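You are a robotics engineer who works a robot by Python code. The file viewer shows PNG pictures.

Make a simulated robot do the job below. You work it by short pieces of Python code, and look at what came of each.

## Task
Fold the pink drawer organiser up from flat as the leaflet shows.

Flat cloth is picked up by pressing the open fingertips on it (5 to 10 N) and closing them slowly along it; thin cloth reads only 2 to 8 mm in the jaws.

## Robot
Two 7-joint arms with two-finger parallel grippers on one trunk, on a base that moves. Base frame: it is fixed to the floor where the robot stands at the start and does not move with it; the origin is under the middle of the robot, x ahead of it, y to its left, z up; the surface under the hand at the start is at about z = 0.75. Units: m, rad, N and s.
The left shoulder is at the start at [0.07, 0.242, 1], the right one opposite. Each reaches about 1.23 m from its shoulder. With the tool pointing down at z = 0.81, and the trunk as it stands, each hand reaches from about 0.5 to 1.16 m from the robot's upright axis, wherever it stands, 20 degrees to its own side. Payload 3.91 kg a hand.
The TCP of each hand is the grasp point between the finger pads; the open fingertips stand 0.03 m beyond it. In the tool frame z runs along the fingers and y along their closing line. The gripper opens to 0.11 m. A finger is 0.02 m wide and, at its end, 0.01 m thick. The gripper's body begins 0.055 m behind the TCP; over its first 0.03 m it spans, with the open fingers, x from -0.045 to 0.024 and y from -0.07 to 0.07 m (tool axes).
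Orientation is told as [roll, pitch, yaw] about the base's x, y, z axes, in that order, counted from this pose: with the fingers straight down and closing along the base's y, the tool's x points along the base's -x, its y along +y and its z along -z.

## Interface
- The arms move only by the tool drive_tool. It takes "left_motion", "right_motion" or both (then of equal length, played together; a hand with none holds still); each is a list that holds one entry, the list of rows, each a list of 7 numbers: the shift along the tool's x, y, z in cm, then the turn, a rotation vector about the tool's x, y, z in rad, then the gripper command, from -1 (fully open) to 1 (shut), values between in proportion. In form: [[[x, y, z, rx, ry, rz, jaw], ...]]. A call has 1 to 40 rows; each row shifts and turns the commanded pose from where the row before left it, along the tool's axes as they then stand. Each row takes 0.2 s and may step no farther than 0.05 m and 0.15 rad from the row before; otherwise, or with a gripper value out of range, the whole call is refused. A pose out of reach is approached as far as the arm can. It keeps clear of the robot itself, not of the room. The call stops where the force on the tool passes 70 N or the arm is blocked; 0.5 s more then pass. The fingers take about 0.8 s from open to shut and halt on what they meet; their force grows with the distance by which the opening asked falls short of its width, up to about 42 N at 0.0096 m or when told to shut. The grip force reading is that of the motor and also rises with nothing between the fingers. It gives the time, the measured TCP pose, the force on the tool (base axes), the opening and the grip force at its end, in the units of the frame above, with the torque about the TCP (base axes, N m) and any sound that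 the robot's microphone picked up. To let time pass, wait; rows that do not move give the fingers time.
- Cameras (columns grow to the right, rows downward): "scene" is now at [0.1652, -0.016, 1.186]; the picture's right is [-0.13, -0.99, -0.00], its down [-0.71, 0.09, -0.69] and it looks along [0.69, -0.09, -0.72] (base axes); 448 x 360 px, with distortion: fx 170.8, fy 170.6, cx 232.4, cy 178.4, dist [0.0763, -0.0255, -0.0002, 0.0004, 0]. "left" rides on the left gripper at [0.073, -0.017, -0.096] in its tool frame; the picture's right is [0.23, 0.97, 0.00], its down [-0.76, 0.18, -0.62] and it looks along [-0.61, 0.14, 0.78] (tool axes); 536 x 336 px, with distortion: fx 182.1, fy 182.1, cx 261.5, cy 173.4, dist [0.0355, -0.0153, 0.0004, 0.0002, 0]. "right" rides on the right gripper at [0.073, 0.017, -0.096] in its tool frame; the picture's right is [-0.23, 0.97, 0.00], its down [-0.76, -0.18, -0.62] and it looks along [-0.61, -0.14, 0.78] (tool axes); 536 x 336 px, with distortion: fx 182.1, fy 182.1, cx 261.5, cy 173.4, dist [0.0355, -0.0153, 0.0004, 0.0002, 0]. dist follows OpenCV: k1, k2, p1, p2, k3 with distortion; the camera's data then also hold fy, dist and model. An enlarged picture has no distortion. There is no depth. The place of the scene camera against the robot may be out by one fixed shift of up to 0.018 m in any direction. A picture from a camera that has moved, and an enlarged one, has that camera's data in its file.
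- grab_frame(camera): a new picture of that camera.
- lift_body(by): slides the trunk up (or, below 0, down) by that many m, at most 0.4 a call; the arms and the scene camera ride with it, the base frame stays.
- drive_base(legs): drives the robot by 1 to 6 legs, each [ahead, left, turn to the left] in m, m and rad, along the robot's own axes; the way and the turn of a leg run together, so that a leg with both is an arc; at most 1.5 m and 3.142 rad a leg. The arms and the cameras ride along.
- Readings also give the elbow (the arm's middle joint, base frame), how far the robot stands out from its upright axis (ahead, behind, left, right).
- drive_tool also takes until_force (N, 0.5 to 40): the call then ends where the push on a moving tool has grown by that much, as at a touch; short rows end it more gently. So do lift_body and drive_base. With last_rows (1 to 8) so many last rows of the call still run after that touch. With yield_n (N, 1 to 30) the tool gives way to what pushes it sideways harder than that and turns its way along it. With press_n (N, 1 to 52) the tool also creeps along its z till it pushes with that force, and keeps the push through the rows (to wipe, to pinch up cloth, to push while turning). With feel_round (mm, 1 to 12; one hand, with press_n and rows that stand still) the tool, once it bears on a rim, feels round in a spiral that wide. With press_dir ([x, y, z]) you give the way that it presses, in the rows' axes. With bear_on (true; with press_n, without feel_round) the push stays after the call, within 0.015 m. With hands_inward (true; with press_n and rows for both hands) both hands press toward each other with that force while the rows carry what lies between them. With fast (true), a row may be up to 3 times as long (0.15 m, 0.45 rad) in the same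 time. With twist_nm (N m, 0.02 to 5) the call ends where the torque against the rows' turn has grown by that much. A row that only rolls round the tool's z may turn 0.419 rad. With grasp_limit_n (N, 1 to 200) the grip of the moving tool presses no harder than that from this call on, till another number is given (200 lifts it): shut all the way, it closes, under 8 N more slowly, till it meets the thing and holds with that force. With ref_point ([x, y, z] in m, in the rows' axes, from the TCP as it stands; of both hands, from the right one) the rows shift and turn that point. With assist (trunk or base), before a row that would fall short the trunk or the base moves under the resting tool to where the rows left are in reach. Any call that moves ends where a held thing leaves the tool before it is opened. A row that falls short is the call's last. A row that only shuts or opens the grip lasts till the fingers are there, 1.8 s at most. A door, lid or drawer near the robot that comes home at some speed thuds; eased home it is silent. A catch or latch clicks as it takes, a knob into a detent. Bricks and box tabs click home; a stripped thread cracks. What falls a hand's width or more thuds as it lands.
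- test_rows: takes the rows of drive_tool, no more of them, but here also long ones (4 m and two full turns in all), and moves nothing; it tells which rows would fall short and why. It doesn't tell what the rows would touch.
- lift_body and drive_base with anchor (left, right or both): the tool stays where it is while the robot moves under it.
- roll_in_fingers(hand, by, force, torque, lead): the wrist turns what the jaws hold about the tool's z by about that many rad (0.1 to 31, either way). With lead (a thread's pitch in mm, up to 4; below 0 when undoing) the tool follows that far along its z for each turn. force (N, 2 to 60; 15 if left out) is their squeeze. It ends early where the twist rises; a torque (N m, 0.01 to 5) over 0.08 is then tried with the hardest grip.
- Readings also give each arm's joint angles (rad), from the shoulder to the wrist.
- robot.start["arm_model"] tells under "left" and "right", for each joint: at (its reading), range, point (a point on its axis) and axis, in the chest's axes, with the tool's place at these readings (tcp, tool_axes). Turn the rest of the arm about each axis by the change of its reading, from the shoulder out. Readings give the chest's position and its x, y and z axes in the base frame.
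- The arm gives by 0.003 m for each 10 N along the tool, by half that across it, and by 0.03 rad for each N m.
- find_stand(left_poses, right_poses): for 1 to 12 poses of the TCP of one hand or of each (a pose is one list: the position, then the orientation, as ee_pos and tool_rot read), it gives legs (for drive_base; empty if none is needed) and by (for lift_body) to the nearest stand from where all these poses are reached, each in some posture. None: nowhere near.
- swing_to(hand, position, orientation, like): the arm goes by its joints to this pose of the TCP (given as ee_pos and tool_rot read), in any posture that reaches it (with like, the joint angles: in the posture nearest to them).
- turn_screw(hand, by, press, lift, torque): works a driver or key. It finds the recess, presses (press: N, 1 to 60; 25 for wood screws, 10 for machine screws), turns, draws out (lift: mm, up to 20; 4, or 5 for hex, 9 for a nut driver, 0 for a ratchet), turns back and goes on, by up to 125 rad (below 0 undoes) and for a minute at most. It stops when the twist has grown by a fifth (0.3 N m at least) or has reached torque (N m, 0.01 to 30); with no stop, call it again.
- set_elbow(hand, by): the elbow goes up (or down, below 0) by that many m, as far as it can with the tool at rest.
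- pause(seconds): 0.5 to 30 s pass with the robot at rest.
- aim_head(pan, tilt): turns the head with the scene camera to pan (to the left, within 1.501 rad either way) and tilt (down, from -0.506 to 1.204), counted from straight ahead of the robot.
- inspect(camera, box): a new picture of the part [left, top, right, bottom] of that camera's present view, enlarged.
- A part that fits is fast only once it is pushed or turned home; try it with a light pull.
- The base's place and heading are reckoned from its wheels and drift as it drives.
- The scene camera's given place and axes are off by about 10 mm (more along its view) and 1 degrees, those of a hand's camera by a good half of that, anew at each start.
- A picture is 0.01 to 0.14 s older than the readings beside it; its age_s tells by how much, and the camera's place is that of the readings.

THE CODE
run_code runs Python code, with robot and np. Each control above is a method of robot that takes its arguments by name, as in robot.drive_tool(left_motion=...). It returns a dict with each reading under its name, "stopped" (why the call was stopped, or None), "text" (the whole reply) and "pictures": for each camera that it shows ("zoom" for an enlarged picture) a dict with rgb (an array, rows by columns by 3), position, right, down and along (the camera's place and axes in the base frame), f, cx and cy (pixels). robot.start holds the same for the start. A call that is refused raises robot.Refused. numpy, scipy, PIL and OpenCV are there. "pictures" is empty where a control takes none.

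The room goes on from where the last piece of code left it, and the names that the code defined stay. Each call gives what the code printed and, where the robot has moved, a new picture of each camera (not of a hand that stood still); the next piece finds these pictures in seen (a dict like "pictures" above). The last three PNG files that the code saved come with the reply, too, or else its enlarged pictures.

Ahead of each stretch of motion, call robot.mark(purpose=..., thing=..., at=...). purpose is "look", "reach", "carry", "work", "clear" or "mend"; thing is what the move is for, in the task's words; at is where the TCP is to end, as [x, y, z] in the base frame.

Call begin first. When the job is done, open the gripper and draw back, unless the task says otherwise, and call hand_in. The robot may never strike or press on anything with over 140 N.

Request:
begin()

```text
The code runs in /workdir/runs/start0.
time_s: 0.0
left_ee_pos: [0.8588, 0.1802, 1.07]
left_tool_rot: [0.003, -0.001, 0.002]
left_contact_force: [-0.2, 0.2, 0.4]
left_torque: [0.01, -0.03, 0.01]
left_finger_gap: 0.1101
left_finger_force: 0.1
left_joint angles: [1.651, 0.579, -1.169, 1.461, 1.585, -2.014, 0.897]
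left_elbow: [0.5352, 0.5105, 1.0522]
right_ee_pos: [0.7439, -0.4814, 1.0116]
right_tool_rot: [0.001, 0.0, 0.0]
right_contact_force: [-0.9, -0.4, 0.7]
right_torque: [0.02, -0.02, -0.01]
right_finger_gap: 0.1099
right_finger_force: 0.0
right_joint angles: [1.478, 1.098, -1.04, 1.723, 1.59, -2.014, 0.616]
right_elbow: [0.3436, -0.7062, 0.9945]
trunk travel left (down, up): [-0.445, 0.495]
robot x, y, heading: [0.0022, 0.0003, 0.001]
stands out: [0.926, 0.27, 0.606, 0.804]
chest position: [0.01, -0.0037, 0.9987]
chest axes: [[0.9999, 0.0, -0.0101], [0.0, 1.0, 0.002], [0.0101, -0.002, 0.9999]]
head pan, tilt: [-0.131, 0.792]
at 0 s; pictures: scene, right, left
```

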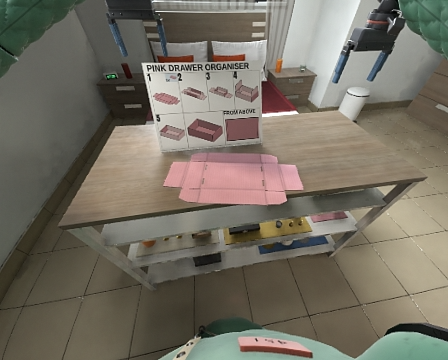

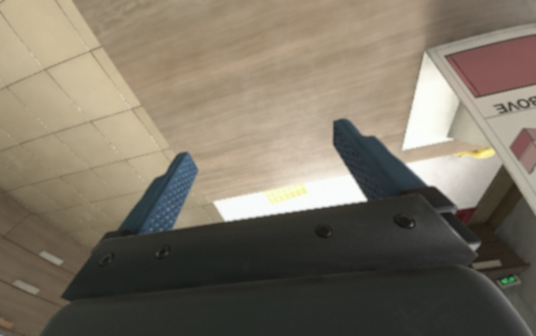

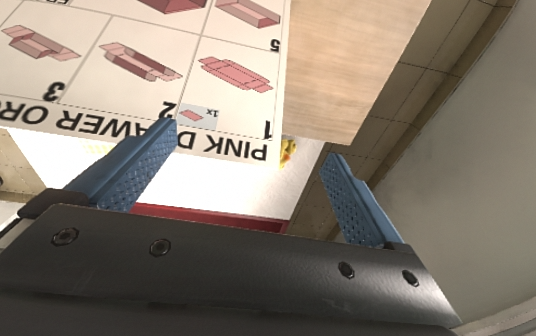

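```python
from PIL import Image
import cv2
print(robot.start.keys())
def zoom(cam, box, name=None):
    r = robot.inspect(camera=cam, box=box)
    p = r['pictures']['zoom']
    if name: Image.fromarray(p['rgb']).save(name)
    return p
p=zoom('scene',[138,55,268,158],'a.png'); print(p['rgb'].shape, {k:v for k,v in p.items() if k!='rgb'})
p=zoom('scene',[155,140,311,215],'b.png'); print(p['rgb'].shape, {k:v for k,v in p.items() if k!='rgb'})
```

```text
dict_keys(['stopped', 'text', 'time_s', 'left_ee_pos', 'left_tool_rot', 'left_contact_force', 'left_torque', 'left_finger_gap', 'left_finger_force', 'left_joint angles', 'left_elbow', 'right_ee_pos', 'right_tool_rot', 'right_contact_force', 'right_torque', 'right_finger_gap', 'right_finger_force', 'right_joint angles', 'right_elbow', 'trunk travel left (down, up)', 'robot x, y, heading', 'stands out', 'chest position', 'chest axes', 'head pan, tilt', 'pictures', 'arm_model'])
(358, 448, 3) {'position': array([ 0.1652, -0.016 ,  1.186 ]), 'right': array([-1.312e-01, -9.914e-01, -7.000e-04]), 'down': array([-0.7135,  0.0949, -0.6942]), 'along': array([ 0.6882, -0.0906, -0.7198]), 'f': 598.2, 'cx': 323.9, 'cy': 423.5, 'age_s': 0.051}
(358, 448, 3) {'position': array([ 0.1652, -0.016 ,  1.186 ]), 'right': array([-1.312e-01, -9.914e-01, -7.000e-04]), 'down': array([-0.7135,  0.0949, -0.6942]), 'along': array([ 0.6882, -0.0906, -0.7198]), 'f': 497.6, 'cx': 222.3, 'cy': 181.7, 'age_s': 0.051}
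at 0 s; pictures: a.png, b.png
```

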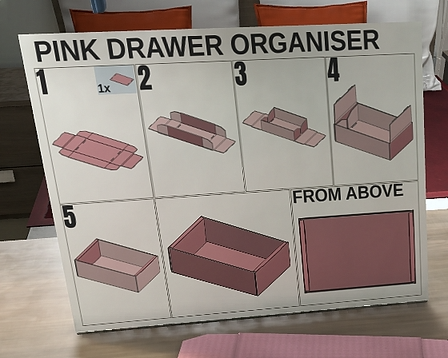

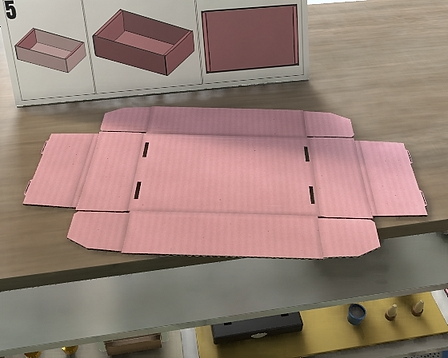

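```python
ims=[]
for b in ([148,75,188,115],[176,73,216,113],[203,72,243,112],[226,70,266,110],[152,112,192,152],[184,110,226,150]):
    p=zoom('scene',b); ims.append(p['rgb']); print(p['rgb'].shape)
ims=[cv2.resize(i,(600,480),interpolation=cv2.INTER_CUBIC) for i in ims]
Image.fromarray(np.vstack([np.hstack(ims[:2]),np.hstack(ims[2:4])])).save('a.png')
Image.fromarray(np.hstack(ims[4:])).save('b.png')
ims=[]
for b in ([0,0,100,80],[90,20,190,100],[185,35,285,115],[120,0,290,60]):
    p=zoom('left',b); ims.append(p['rgb'][::-1,::-1]); print(p['rgb'].shape)
ims=[cv2.resize(i,(700,440),interpolation=cv2.INTER_CUBIC) for i in ims]
Image.fromarray(np.vstack([np.hstack(ims[:2]),np.hstack(ims[2:4])])).save('c.png')
```

```text
(358, 448, 3)
(358, 448, 3)
(358, 448, 3)
(358, 448, 3)
(358, 448, 3)
(358, 448, 3)
(332, 536, 3)
(332, 536, 3)
(332, 536, 3)
(332, 536, 3)
at 0 s; pictures: a.png, b.png, c.png
```

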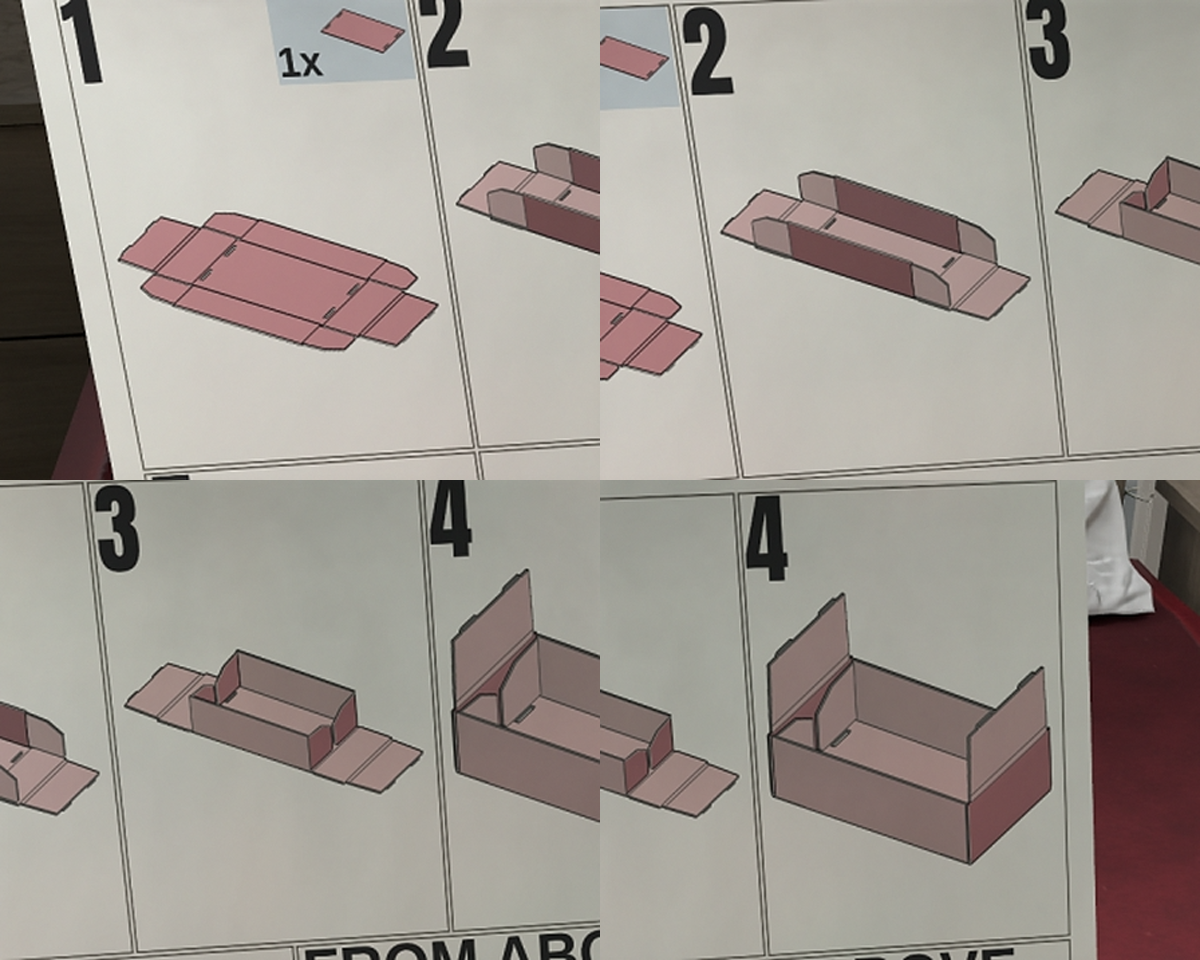

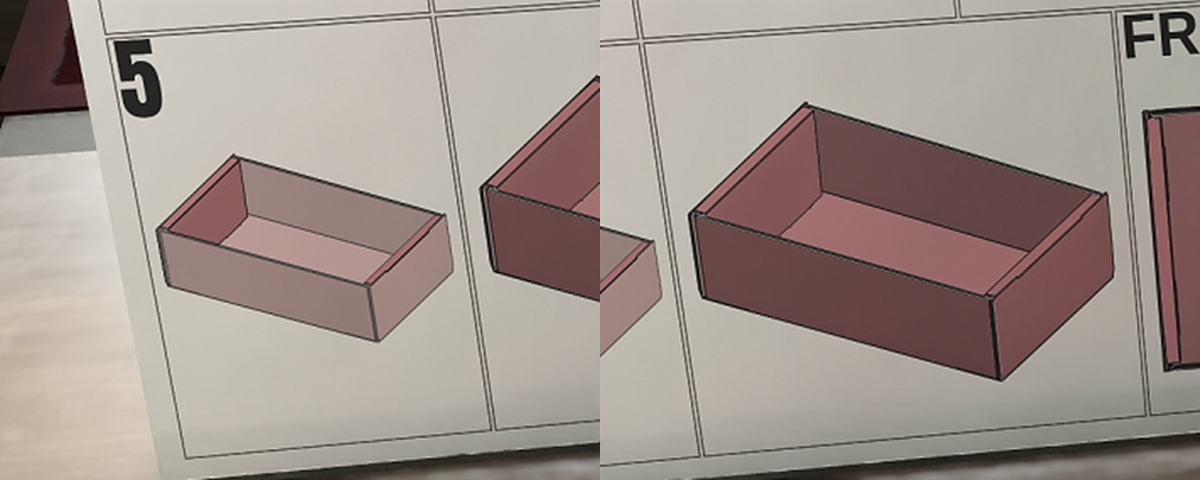

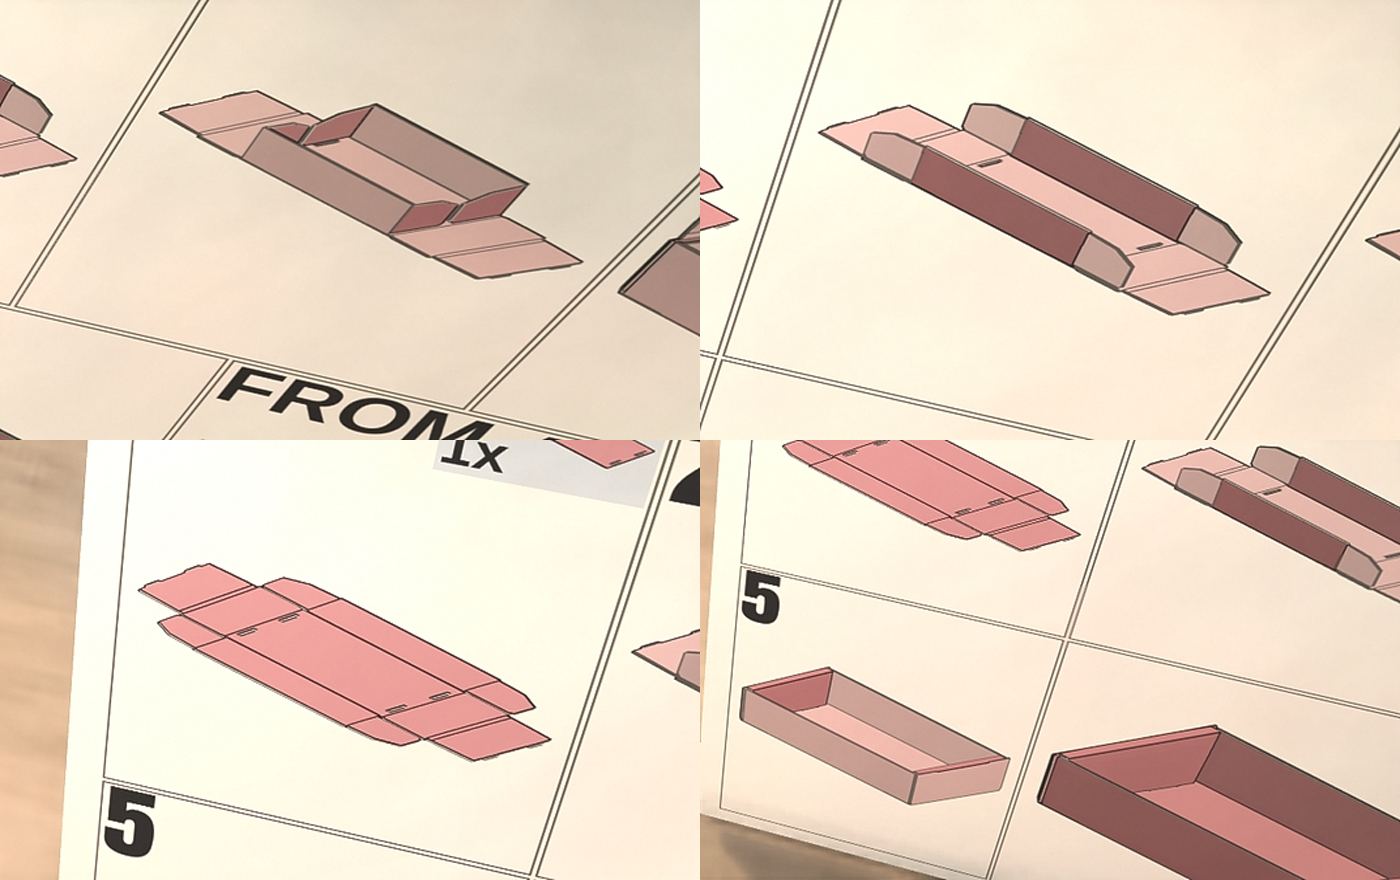

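```python
def ray(p,u,v):
    d=p['along']+p['right']*(u-p['cx'])/p['f']+p['down']*(v-p['cy'])/p['f']
    return p['position'],d
def hit(p,u,v,z=0.75):
    o,d=ray(p,u,v); return o+d*(z-o[2])/d[2]
def proj(p,P):
    P=np.asarray(P,float)-p['position']
    x=P@p['right'];y=P@p['down'];z=P@p['along']
    x=x/z;y=y/z
    if p.get('dist') is not None:
        k1,k2,p1,p2,k3=p['dist']; r2=x*x+y*y; s=1+k1*r2+k2*r2*r2+k3*r2**3
        x,y=x*s+2*p1*x*y+p2*(r2+2*x*x), y*s+p1*(r2+2*y*y)+2*p2*x*y
    return np.stack([p['cx']+p['f']*x,p['cy']+p.get('fy',p['f'])*y],-1)
def ortho(ps,x0,x1,y0,y1,z=0.753,res=0.0005):
    # picture: up = +x, right = -y
    xs=np.arange(x1,x0,-res); ys=np.arange(y1,y0,-res)
    X,Y=np.meshgrid(xs,ys,indexing='ij'); P=np.stack([X,Y,np.full_like(X,z)],-1)
    out=np.zeros(X.shape+(3,),np.uint8)
    for p in ps:
        uv=proj(p,P).astype(np.float32); h,w=p['rgb'].shape[:2]
        m=(uv[...,0]>0)&(uv[...,0]<w-1)&(uv[...,1]>0)&(uv[...,1]<h-1)&((P-p['position'])@p['along']>0)
        im=cv2.remap(p['rgb'],uv[...,0],uv[...,1],cv2.INTER_CUBIC); out[m]=im[m]
    return out
def grid(im,x0,x1,y0,y1,res=0.0005,step=0.05):
    im=im.copy()
    for x in np.arange(np.ceil(x0/step)*step,x1,step):
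        r=int(round((x1-x)/res)); cv2.line(im,(0,r),(12,r),(0,255,255),1); cv2.putText(im,'%.2f'%x,(14,r+4),0,0.4,(0,255,255),1)
        for y in np.arange(np.ceil(y0/step)*step,y1,step):
            c=int(round((y1-y)/res)); cv2.drawMarker(im,(c,r),(0,255,255),cv2.MARKER_CROSS,5,1)
    for y in np.arange(np.ceil(y0/step)*step,y1,step):
        c=int(round((y1-y)/res)); cv2.putText(im,'%.2f'%y,(c-15,12),0,0.4,(0,255,255),1)
    return im
ps=[]
for l in (155,205,250):
    for t in (135,170):
        ps.append(zoom('scene',[l,t,l+62,t+50]))
ps0=ps
R=(0.45,0.85,-0.42,0.28)
Image.fromarray(grid(ortho(ps,*R),*R)).save('a.png')
R2=(0.3,1.3,-0.9,0.7)
sc=robot.start['pictures']['scene']; print({k:v for k,v in sc.items() if k!='rgb'})
Image.fromarray(grid(ortho([sc],*R2,z=0.75,res=0.0015),*R2,res=0.0015,step=0.1)).save('b.png')
```

```text
{'position': array([ 0.1652, -0.016 ,  1.186 ]), 'right': array([-1.312e-01, -9.914e-01, -7.000e-04]), 'down': array([-0.7135,  0.0949, -0.6942]), 'along': array([ 0.6882, -0.0906, -0.7198]), 'f': 170.8, 'cx': 232.4, 'cy': 178.4, 'fy': 170.6, 'dist': array([ 0.0763, -0.0255, -0.0002,  0.0004,  0.    ]), 'model': 'radial', 'age_s': 0.051}
at 0 s; pictures: a.png, b.png
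```

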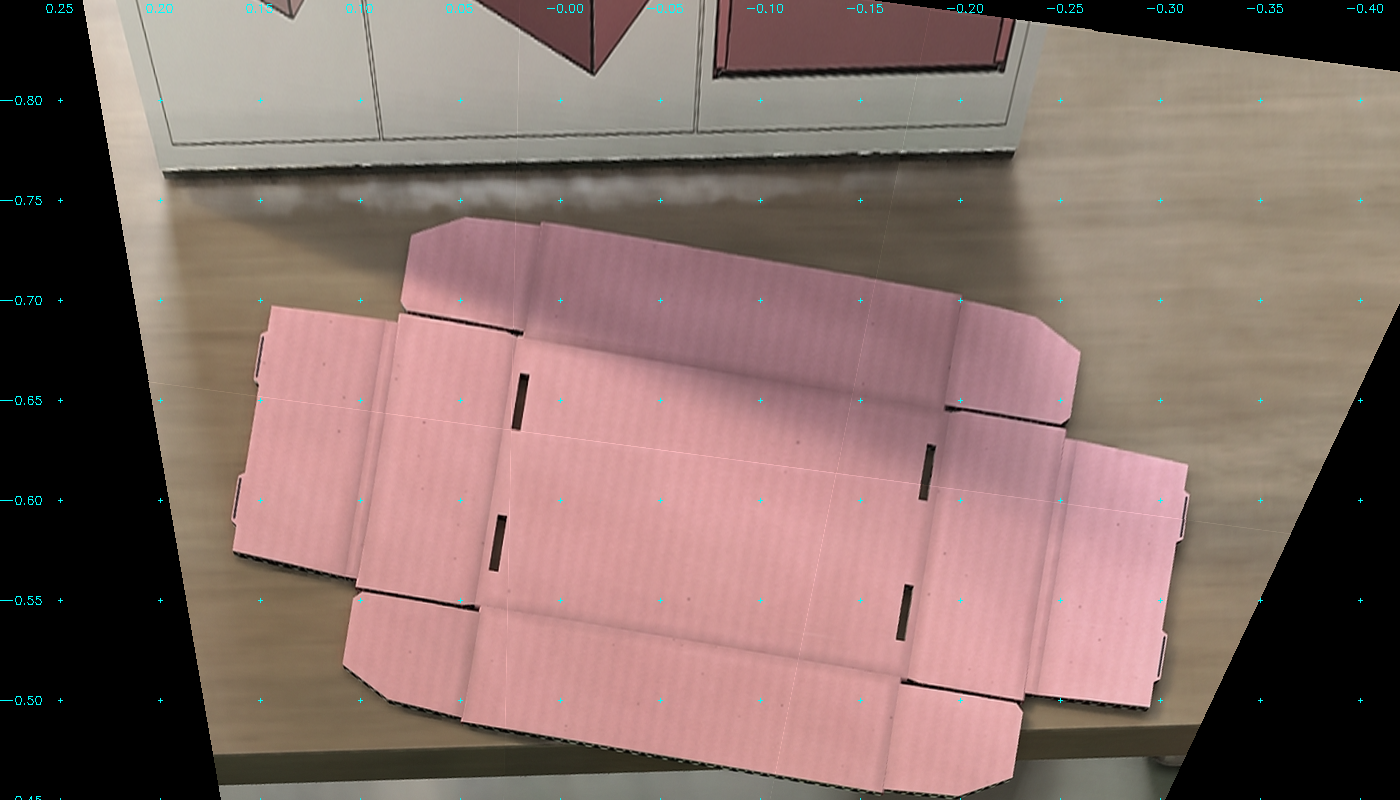

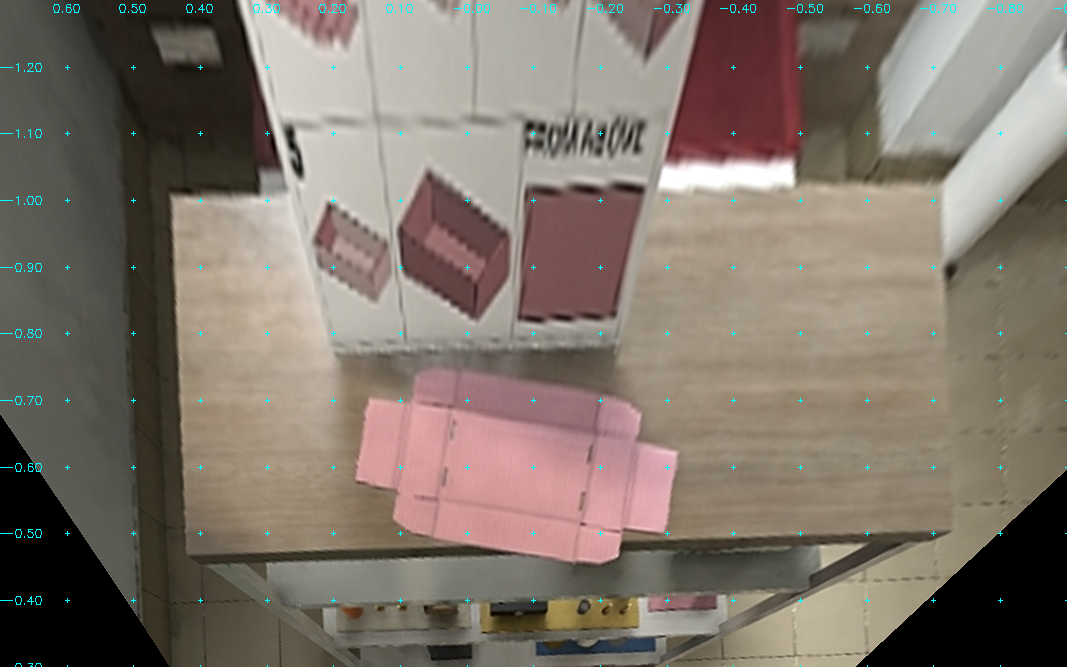

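```python
ims=[]
for b in ([158,165,188,189],[278,170,308,194],[258,185,294,213],[175,180,211,208]):
    p=zoom('scene',b); ims.append(p['rgb'])
ims=[cv2.resize(i,(700,560),interpolation=cv2.INTER_CUBIC) for i in ims]
Image.fromarray(np.vstack([np.hstack(ims[:2]),np.hstack(ims[2:4])])).save('a.png')
p=zoom('right',[380,0,536,200],'b.png')
p=zoom('left',[150,0,450,190],'c.png')
import json
print(robot.start['arm_model'])
```

```text
{'left': {'at': [1.65038, 0.58015, -1.16885, 1.46136, 1.58424, -2.01446, 0.8964], 'range': [[-1.15192, 2.96706], [-0.40143, 2.56563], [-2.56563, 2.56563], [0.03491, 2.51327], [-2.86234, 2.86234], [-2.00713, 2.00713], [-3.00197, 3.00197]], 'point': [[0.0599, 0.1579, 0.001], [0.0599, 0.2445, 0.0009], [0.1951, 0.3334, 0.0129], [0.5278, 0.5124, 0.057], [0.6453, 0.4233, 0.1285], [0.8339, 0.1841, 0.2785], [0.835, 0.184, 0.2235]], 'axis': [[0.0, -1.0, 0.002], [-0.0896, 0.002, 0.996], [-0.8331, -0.5482, -0.0739], [0.296, -0.329, -0.8967], [-0.5555, 0.7045, -0.4418], [-0.781, -0.6244, -0.0138], [-0.0195, 0.0023, 0.9998]], 'slides': [False, False, False, False, False, False, False], 'tcp': [0.8376, 0.1837, 0.0886], 'tool_axes': [[-0.9998, -0.0001, -0.0195], [-0.0001, 1.0, -0.0023], [0.0195, -0.0023, -0.9998]]}, 'right': {'at': [1.47812, 1.09799, -1.04057, 1.72299, 1.59017, -2.01341, 0.61697], 'range': [[-1.15192, 2.96706], [-0.40143, 2.56563], [-2.56563, 2.56563], [0.03491, 2.51327], [-2.86234, 2.86234], [-2.00713, 2.00713], [-3.00197, 3.00197]], 'point': [[0.0599, -0.1539, 0.0017], [0.0599, -0.2405, 0.0018], [0.1335, -0.385, -0.004], [0.3352, -0.7074, -0.0012], [0.4729, -0.6542, 0.0703], [0.7204, -0.4763, 0.2198], [0.7214, -0.4765, 0.1648]], 'axis': [[0.0, -1.0, 0.002], [-0.0825, -0.002, -0.9966], [0.4538, -0.8904, -0.0358], [-0.3776, -0.2285, 0.8973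], [0.7291, 0.5241, 0.4403], [0.5781, -0.8159, 0.0139], [0.0189, -0.0036, -0.9998]], 'slides': [False, False, False, False, False, False, False], 'tcp': [0.724, -0.4769, 0.0298], 'tool_axes': [[-0.9998, 0.0003, -0.0189], [0.0004, 1.0, -0.0036], [0.0189, -0.0036, -0.9998]]}}
at 0 s; pictures: a.png, b.png, c.png
```

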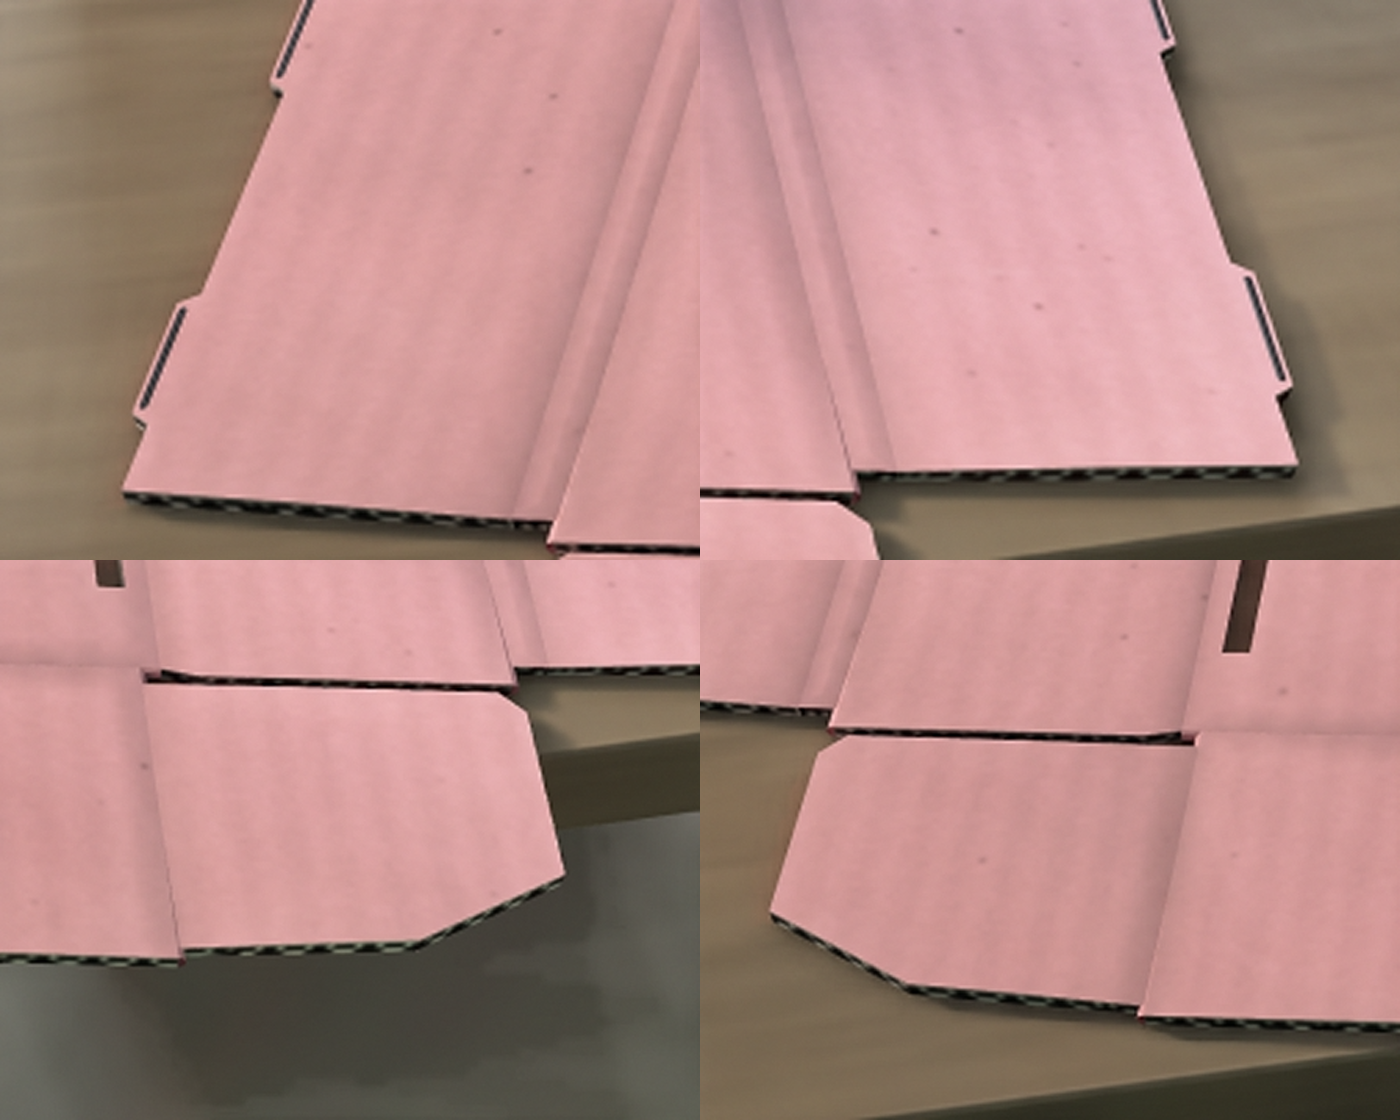

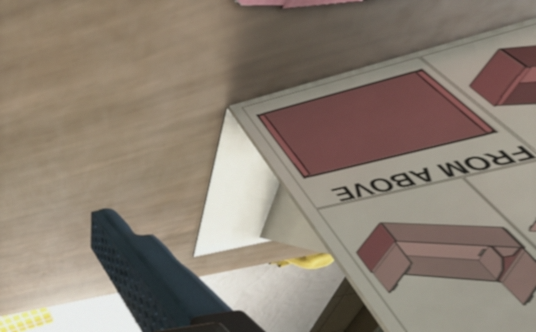

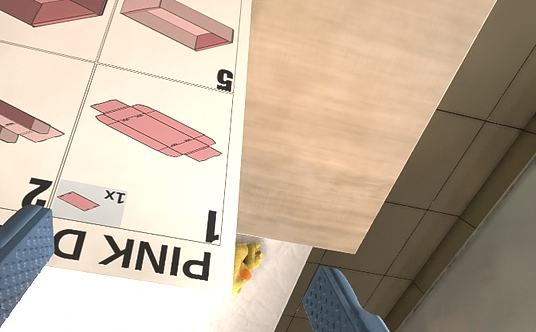

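```python
def mosaic(cam,box,w=50,h=40):
    out=[]
    for l in np.arange(box[0],box[2]-8,w-8):
        for t in np.arange(box[1],box[3]-8,h-8):
            out.append(zoom(cam,[int(l),int(t),int(l+w),int(t+h)]))
    return out
ps0=mosaic('scene',[155,140,312,212])
RL=(0.47,0.76,-0.02,0.18); RR=(0.44,0.73,-0.33,-0.13)
Image.fromarray(ortho(ps0,*RL,res=0.00025)).save('a.png')
Image.fromarray(ortho(ps0,*RR,res=0.00025)).save('b.png')
```

```text
at 0 s; pictures: a.png, b.png
```

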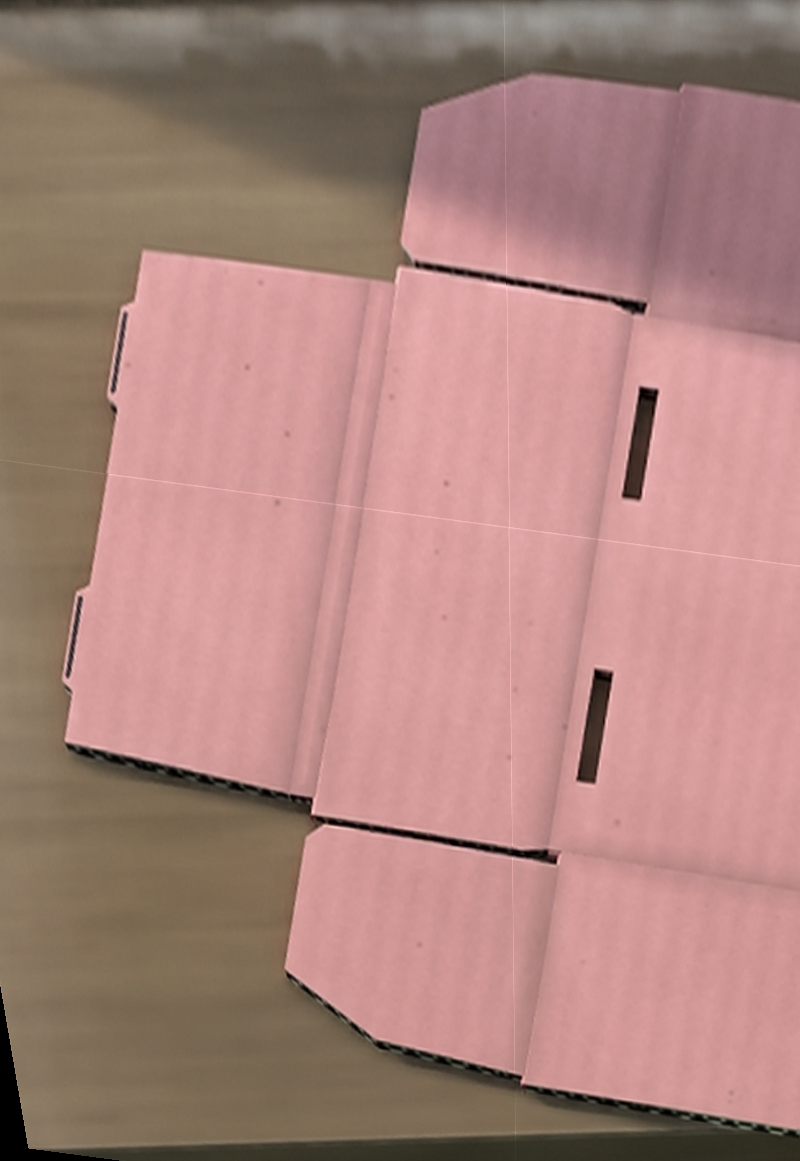

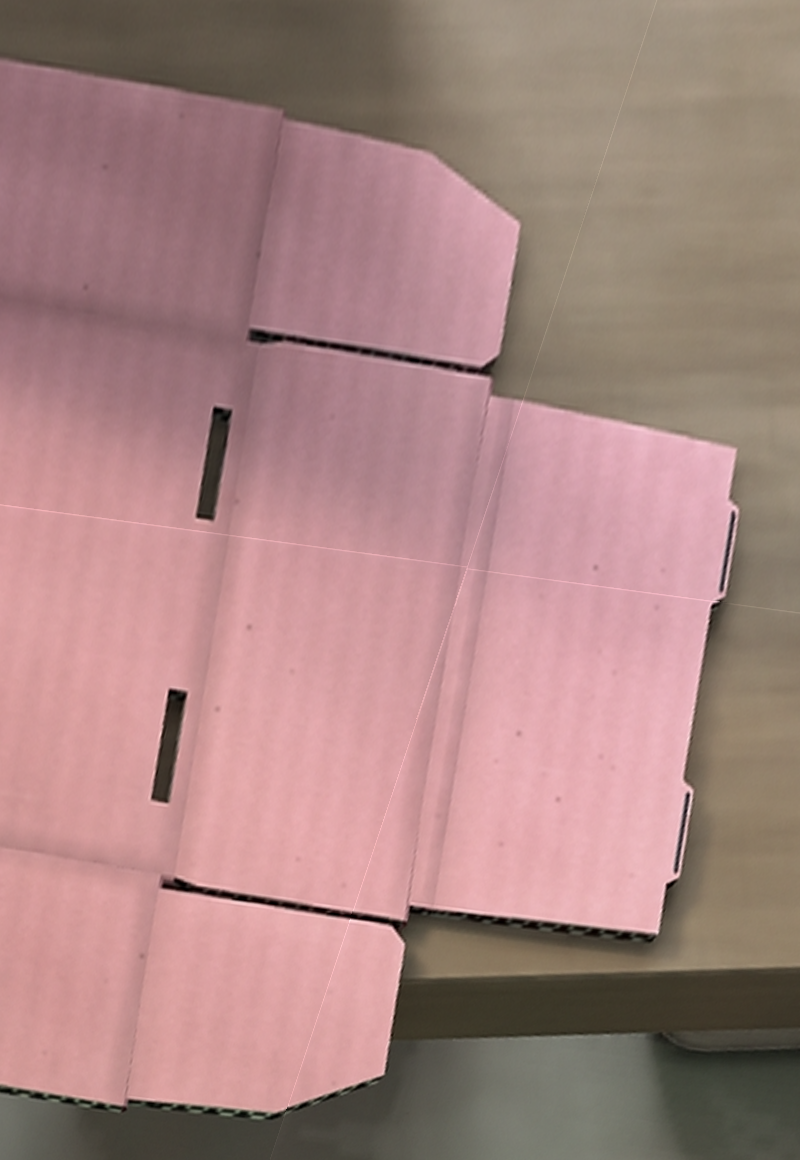

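```python
from scipy.optimize import least_squares
from scipy.spatial.transform import Rotation as Rot
D=dict(a=0.068,b1=0.107,b2=0.1095,h1=0.057,g=0.003,h2=0.0555,e1=0.037,e=0.062,s1=0.041,s2=0.007,e2=0.058,a2=0.069,h3=0.059,w=0.0065,a3=0.065,h4=0.056,a4=0.062,sv0=0.101,sv1=0.105,su0=0.021,su1=0.049)
A0=dict(N=0,F=0,NL=0,NR=0,FL=0,FR=0,L=0,R=0,L1=0,R1=0,L2=0,R2=0)
def model(D,A):
    P={}; r=np.radians
    for n,su in (('N',-1),('F',1)):
        t=r(A[n]); d=np.array([su*np.cos(t),0,np.sin(t)]); nn=np.array([-su*np.sin(t),0,np.cos(t)])
        for m,sv in (('L',1),('R',-1)):
            o=np.array([su*D['a'],sv*D['b1'],0]); k=n+m
            P[k+'c']=o; P[k+'w']=o+d*D['h1']
            te=r(A[k]); e=np.array([0,sv,0])*np.cos(te)+nn*np.sin(te)
            for i,(s,l) in enumerate([(D['h2'],0),(D['h2'],D['e1']),(D['s1'],D['e']),(D['s2'],D['e']),(D['g'],D['e2']),(D['g'],0)]):
                P[k+'e%d'%i]=o+d*s+e*l
            dv=lambda t: np.array([0,sv*np.cos(r(t)),np.sin(r(t))])
            o=np.array([0,sv*D['b2'],0]); U=np.array([su,0,0])
            P[k+'h']=o+U*D['a2']
            o=o+dv(A[m])*D['h3']; P[k+'t']=o+U*D['a2']; P[k+'s']=o+U*D['a3']
            o=o+dv(A[m]+A[m+'1'])*D['w']; P[k+'s2']=o+U*D['a3']
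            o=o+dv(A[m]+A[m+'1']+A[m+'2'])*D['h4']; P[k+'i']=o+U*D['a4']
            for i,(uu,vv) in enumerate([('su1','sv1'),('su1','sv0'),('su0','sv0'),('su0','sv1')]):
                P[k+'o%d'%i]=np.array([su*D[uu],sv*D[vv],0])
    return P
oL=dict(FLw=(682,85),FLe0=(680,92),FLe1=(533,72),FLe2=(422,108),FLe3=(402,243),FLe4=(414,261),FLe5=(646,302),FLc=(644,316),FLt=(398,266),NLt=(312,814),FLh=(632,313),NLh=(549,851),FLs=(394,282),NLs=(314,797),FLs2=(368,279),NLs2=(289,793),FLi=(143,250),NLi=(66,742),NLe5=(557,864),NLe4=(325,825),NLe3=(305,837),NLe2=(285,969),NLe1=(379,1040),NLe0=(523,1075),NLw=(522,1081),NLc=(560,851),FLo0=(640,386),FLo1=(658,389),FLo2=(641,500),FLo3=(622,497),NLo3=(595,668),NLo2=(613,671),NLo1=(595,783),NLo0=(577,780))
oR=dict(FRw=(283,109),FRe0=(283,120),FRe1=(431,152),FRe2=(520,222),FRe3=(499,356),FRe4=(481,367),FRe5=(250,328),FRc=(248,341),FRt=(491,377),NRt=(407,919),FRs=(490,396),NRs=(410,905),FRs2=(515,401),NRs2=(435,908),FRi=(737,449),NRi=(657,933),NRe5=(161,888),NRe4=(391,924),NRe3=(404,939),NRe2=(385,1075),NRe1=(279,1112),NRe0=(127,1099),NRw=(125,1104),NRc=(162,875),FRo1=(214,406),FRo0=(232,409),FRo3=(214,520),FRo2=(196,517),NRo2=(169,689),NRo3=(187,691),NRo0=(168,803),NRo1=(151,800))
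obs={}
for o,Rr in ((oL,RL),(oR,RR)):
    for k,(c,r) in o.items(): obs[k]=np.array([Rr[1]-r*0.00025,Rr[3]-c*0.00025,0.753])
cam=sc['position']; dk=list(D); ak=list(A0)
def res(x):
    Dd=dict(zip(dk,x[:len(dk)])); Aa=dict(zip(ak,x[len(dk):len(dk)+len(ak)])); cx,cy,yaw,rx,ry=x[-5:]
    P=model(Dd,Aa); Rm=Rot.from_euler('xyz',[rx,ry,yaw]).as_matrix(); out=[]
    for k,q in obs.items():
        W=Rm@P[k]+[cx,cy,0.753]; d=W-cam; H=cam+d*(0.753-cam[2])/d[2]; out+=list((H-q)[:2]/0.0003)
    out+=[rx/0.017,ry/0.017,(Aa['L1']-Aa['L2'])/2,(Aa['R1']-Aa['R2'])/2]+[Aa[k]/20 for k in ak]
    return np.array(out)
s=least_squares(res,[D[k] for k in dk]+[0]*len(ak)+[0.596,-0.076,-0.165,0,0],x_scale='jac')
sd=np.sqrt(np.diag(np.linalg.inv(s.jac.T@s.jac)))
for k,v,e in zip(dk+ak+['cx','cy','yaw','rx','ry'],s.x,sd): print(k,round(v,4),round(e,4))
print(np.sqrt(np.mean(s.fun**2)))
D=dict(zip(dk,s.x[:len(dk)])); A=dict(zip(ak,s.x[len(dk):len(dk)+len(ak)]))
P=model(D,A); print({k:round(v[2]*1000,1) for k,v in P.items() if k[2:] in('w','e2','t','i')})
```

```text
a 0.0673 0.0002
b1 0.1069 0.0001
b2 0.1099 0.0002
h1 0.0585 0.0004
g 0.0037 0.0002
h2 0.0558 0.0003
e1 0.0375 0.0002
e 0.0626 0.0001
s1 0.0416 0.0003
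s2 0.0076 0.0003
e2 0.0586 0.0002
a2 0.0682 0.0002
h3 0.0594 0.0002
w 0.0065 0.0002
a3 0.0643 0.0002
h4 0.0564 0.0002
a4 0.0614 0.0002
sv0 0.1009 0.0001
sv1 0.1055 0.0001
su0 0.0216 0.0001
su1 0.0496 0.0001
N 0.4104 0.4675
F -0.5435 0.337
NL 0.725 0.2526
NR 1.3721 0.2605
FL -0.3385 0.183
FR -0.3446 0.1878
L 0.0667 0.1478
R -0.1219 0.1534
L1 -0.2961 0.9079
R1 -0.1122 0.9108
L2 0.3602 0.9456
R2 0.6132 0.9487
cx 0.5962 0.0001
cy -0.0763 0.0
yaw -0.1584 0.0005
rx 0.0115 0.0007
ry -0.0055 0.0021
1.1519939377900132
{'NLw': np.float64(0.4), 'NLe2': np.float64(1.1), 'NLt': np.float64(0.1), 'NLi': np.float64(0.2), 'NRw': np.float64(0.4), 'NRe2': np.float64(1.8), 'NRt': np.float64(-0.1), 'NRi': np.float64(0.2), 'FLw': np.float64(-0.6), 'FLe2': np.float64(-0.8), 'FLt': np.float64(0.1), 'FLi': np.float64(0.2), 'FRw': np.float64(-0.6), 'FRe2': np.float64(-0.8), 'FRt': np.float64(-0.1), 'FRi': np.float64(0.2)}
at 0 s; pictures: none, as the robot has not moved
```

```python
ims=[]
for c,b in (('left',[300,140,400,260]),('right',[100,140,220,250]),('scene',[320,0,410,95]),('scene',[95,0,175,70])):
    p=zoom(c,b); ims.append(p['rgb'])
ims=[cv2.resize(i,(700,int(700*i.shape[0]/i.shape[1])),interpolation=cv2.INTER_CUBIC) for i in ims]
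Image.fromarray(np.vstack([np.hstack(ims[:2]),np.hstack(ims[2:4])])).save('a.png')
p=zoom('scene',[138,55,268,158])
bl=hit(p,76,335); br=hit(p,427,300)
def f(x):
    h,t=x; e=(br-bl)/np.linalg.norm(br-bl); n=np.array([-e[1],e[0],0]); up=h*(n*np.sin(t)+np.array([0,0,np.cos(t)]))
    return np.r_[proj(p,bl+up)-[18,34],proj(p,br+up)-[421,23]]
s=least_squares(f,[0.3,0.3]); print(bl,br,s.x,np.degrees(s.x[1]),s.fun)
```

```text
[0.76471305 0.20044663 0.75      ] [ 0.77987225 -0.22852539  0.75      ] [0.30804667 0.51302068] 29.39391982848662 [-2.58378007  3.54908677 -2.80171672 -3.15175186]
at 0 s; pictures: a.png
```

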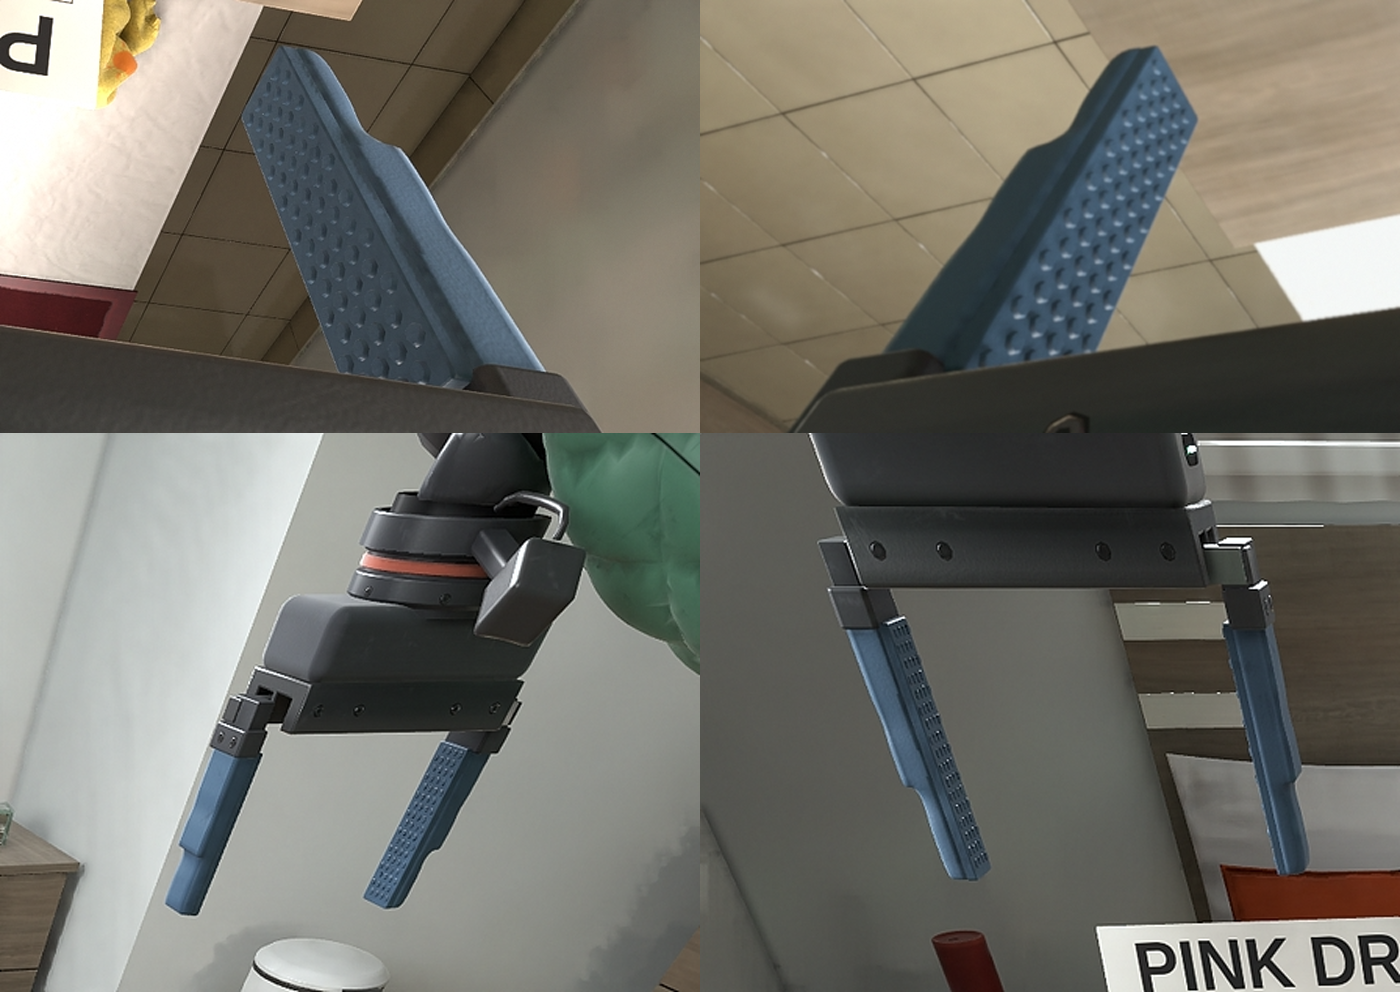

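```python
from scipy.spatial.transform import Slerp
from scipy.interpolate import PchipInterpolator
rad=np.radians
R0=np.diag([-1.,1,-1])
def RofE(e): return Rot.from_euler('xyz',e).as_matrix()@R0
def EofR(Rm): return Rot.from_matrix(Rm@R0).as_euler('xyz')
st=robot.start
cmd={h:[np.array(st[h+'_ee_pos'],float),RofE(st[h+'_tool_rot']),0.11] for h in('left','right')}
BX=dict(c=np.array([0.5962,-0.0763,0.75]),yaw=-0.160)   # z = table top
def RB(): return Rot.from_euler('z',BX['yaw']).as_matrix()
def W(p): return BX['c']+RB()@np.asarray(p,float)
def B(p): return RB().T@(np.asarray(p,float)-BX['c'])
def ori(yaw=0,tu=0,tv=0):
    # yaw in box frame; fingers point toward +u by tu and toward +v by tv (degrees)
    return RB()@Rot.from_rotvec([rad(tv),-rad(tu),0]).as_matrix()@Rot.from_euler('z',rad(yaw)).as_matrix()@R0
def pose(p,yaw=0,tu=0,tv=0,gap=0.0,side=0,off=(0,0,0)):
    # p (box frame) is where the pad's tip edge of finger `side` (+1: tool +y) is to be
    Rm=ori(yaw,tu,tv); return [W(p)-Rm@(np.array([0,side*gap/2,0.03])+np.array(off)),Rm,gap]
def rows_of(c,seq):
    out=[]; p,Rm=c[0],c[1]
    for q,Q,g in seq:
        out.append([float(x) for x in np.r_[Rm.T@(q-p)*100,Rot.from_matrix(Rm.T@Q).as_rotvec(),np.clip(1-2*g/0.11,-1,1)]]); p,Rm=q,Q
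    return out
def path(c,wps,ds=0.03,dr=0.10,n=None,ease=True):
    pts=[c]+list(wps); T=[0]
    for a,b in zip(pts,pts[1:]):
        T.append(T[-1]+max(np.linalg.norm(a[0]-b[0])/ds,Rot.from_matrix(a[1].T@b[1]).magnitude()/dr,abs(a[2]-b[2])/0.022,0.2))
    if n is None: n=int(np.ceil(T[-1]))+(1 if ease else 0)
    s=np.arange(1,n+1)/n
    if ease: s=0.55*s+0.45*(0.5-0.5*np.cos(np.pi*s))
    t=np.clip(s*T[-1],0,T[-1])
    Pp=PchipInterpolator(T,[p[0] for p in pts])(t); Rr=Slerp(T,Rot.from_matrix([p[1] for p in pts]))(t).as_matrix(); G=np.interp(t,T,[p[2] for p in pts])
    return [[Pp[i],Rr[i],G[i]] for i in range(n)]
def meas(h,r=None):
    r=r or st; return [np.array(r[h+'_ee_pos'],float),RofE(r[h+'_tool_rot']),r[h+'_finger_gap']]
def tip(c,side=0): return B(c[0]+c[1]@np.array([0,side*c[2]/2,0.03]))
def show(r,hands=('left','right')):
    for h in hands:
        m=meas(h,r)
        print(h,'tip-',np.round(tip(m,-1)*1000,1),'tip+',np.round(tip(m,1)*1000,1),'err',np.round(RB().T@(m[0]-cmd[h][0])*1000,1),np.round(np.degrees(Rot.from_matrix(m[1]@cmd[h][1].T).as_rotvec()),1),'F',np.round(RB().T@np.array(r[h+'_contact_force']),1),'T',np.round(RB().T@np.array(r[h+'_torque']),2),'gap',r[h+'_finger_gap'],r[h+'_finger_force'])
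    extra=[l for l in r['text'].split('\n') if not l.startswith(('left_','right_','trunk','robot x','stands','chest','head'))]
    print('stopped:',r['stopped'],extra)
def go(left=None,right=None,quiet=False,**kw):
    global st
    seqs={h:list(s) for h,s in(('left',left),('right',right)) if s}
    n=max(len(s) for s in seqs.values())
    for s in seqs.values(): s+= [s[-1]]*(n-len(s))
    r=robot.drive_tool(**{h+'_motion':[rows_of(cmd[h],s)] for h,s in seqs.items()},**kw); st=r
    for h,s in seqs.items():
        cmd[h]=[s[-1][0].copy(),s[-1][1].copy(),s[-1][2]]
        if r['stopped'] or 'press_n' in kw or 'yield_n' in kw:
            m=meas(h); cmd[h][0]=m[0]; cmd[h][1]=m[1]
    if not quiet: show(r)
    return r
def test(left=None,right=None):
    seqs={h:list(s) for h,s in(('left',left),('right',right)) if s}
    n=max(len(s) for s in seqs.values())
    for s in seqs.values(): s+= [s[-1]]*(n-len(s))
    r=robot.test_rows(**{h+'_motion':[rows_of(cmd[h],s)] for h,s in seqs.items()}); print(r['text']); return r
# right hand, yaw 90: tool x = -v, tool y = -u  -> side +1 is the near finger
print(np.round(RB().T@ori(90),2))
Lh=pose([0,0.06,0.003],0,0,-20)
test(left=[pose([0,0.06,0.04],0,0,-20),Lh],right=[pose([-0.145,-0.08,0.03],90,20,0,0.11,1),pose([-0.12,-0.08,-0.025],90,20,0,0.11,1),pose([-0.04,-0.08,0.03],90,0,0,0.11,1),pose([0.13,-0.08,0.0],90,-4,0,0.11,-1),pose([0.09,-0.16,0.02],90,0,0,0.11,-1),pose([-0.09,-0.16,0.02],90,0,0,0.11,1),pose([0,-0.24,0.0],0,0,4,0.11,-1),pose([0,-0.09,0.12],0,0,20,0.11,-1)])
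def pl(c): return [float(x) for x in np.r_[c[0],EofR(c[1])]]
print(robot.find_stand(left_poses=[pl(Lh),pl(pose([-0.09,0.16,0.02],0,0,0)),pl(pose([0,0.09,0.12],0,0,0))],right_poses=[pl(pose([-0.145,-0.08,0.03],90,20,0,0.11,1)),pl(pose([-0.12,-0.08,-0.025],90,20,0,0.11,1)),pl(pose([-0.09,-0.16,0.02],0,0,0))])['text'])
```

```text
[[-0. -1.  0.]
 [-1.  0.  0.]
 [ 0.  0. -1.]]
right hand would fall short: row 1, 2 (row 1: joint 4 at its end (1 is at the shoulder); short by 0.056 m and 0.175 rad; another posture of the arm reaches the last pose; with assist the robot looks for a place from which the rows are in reach)
legs: [[-0.075, 0.0, 0.0]]
by: 0.0
at 0 s; pictures: scene
```

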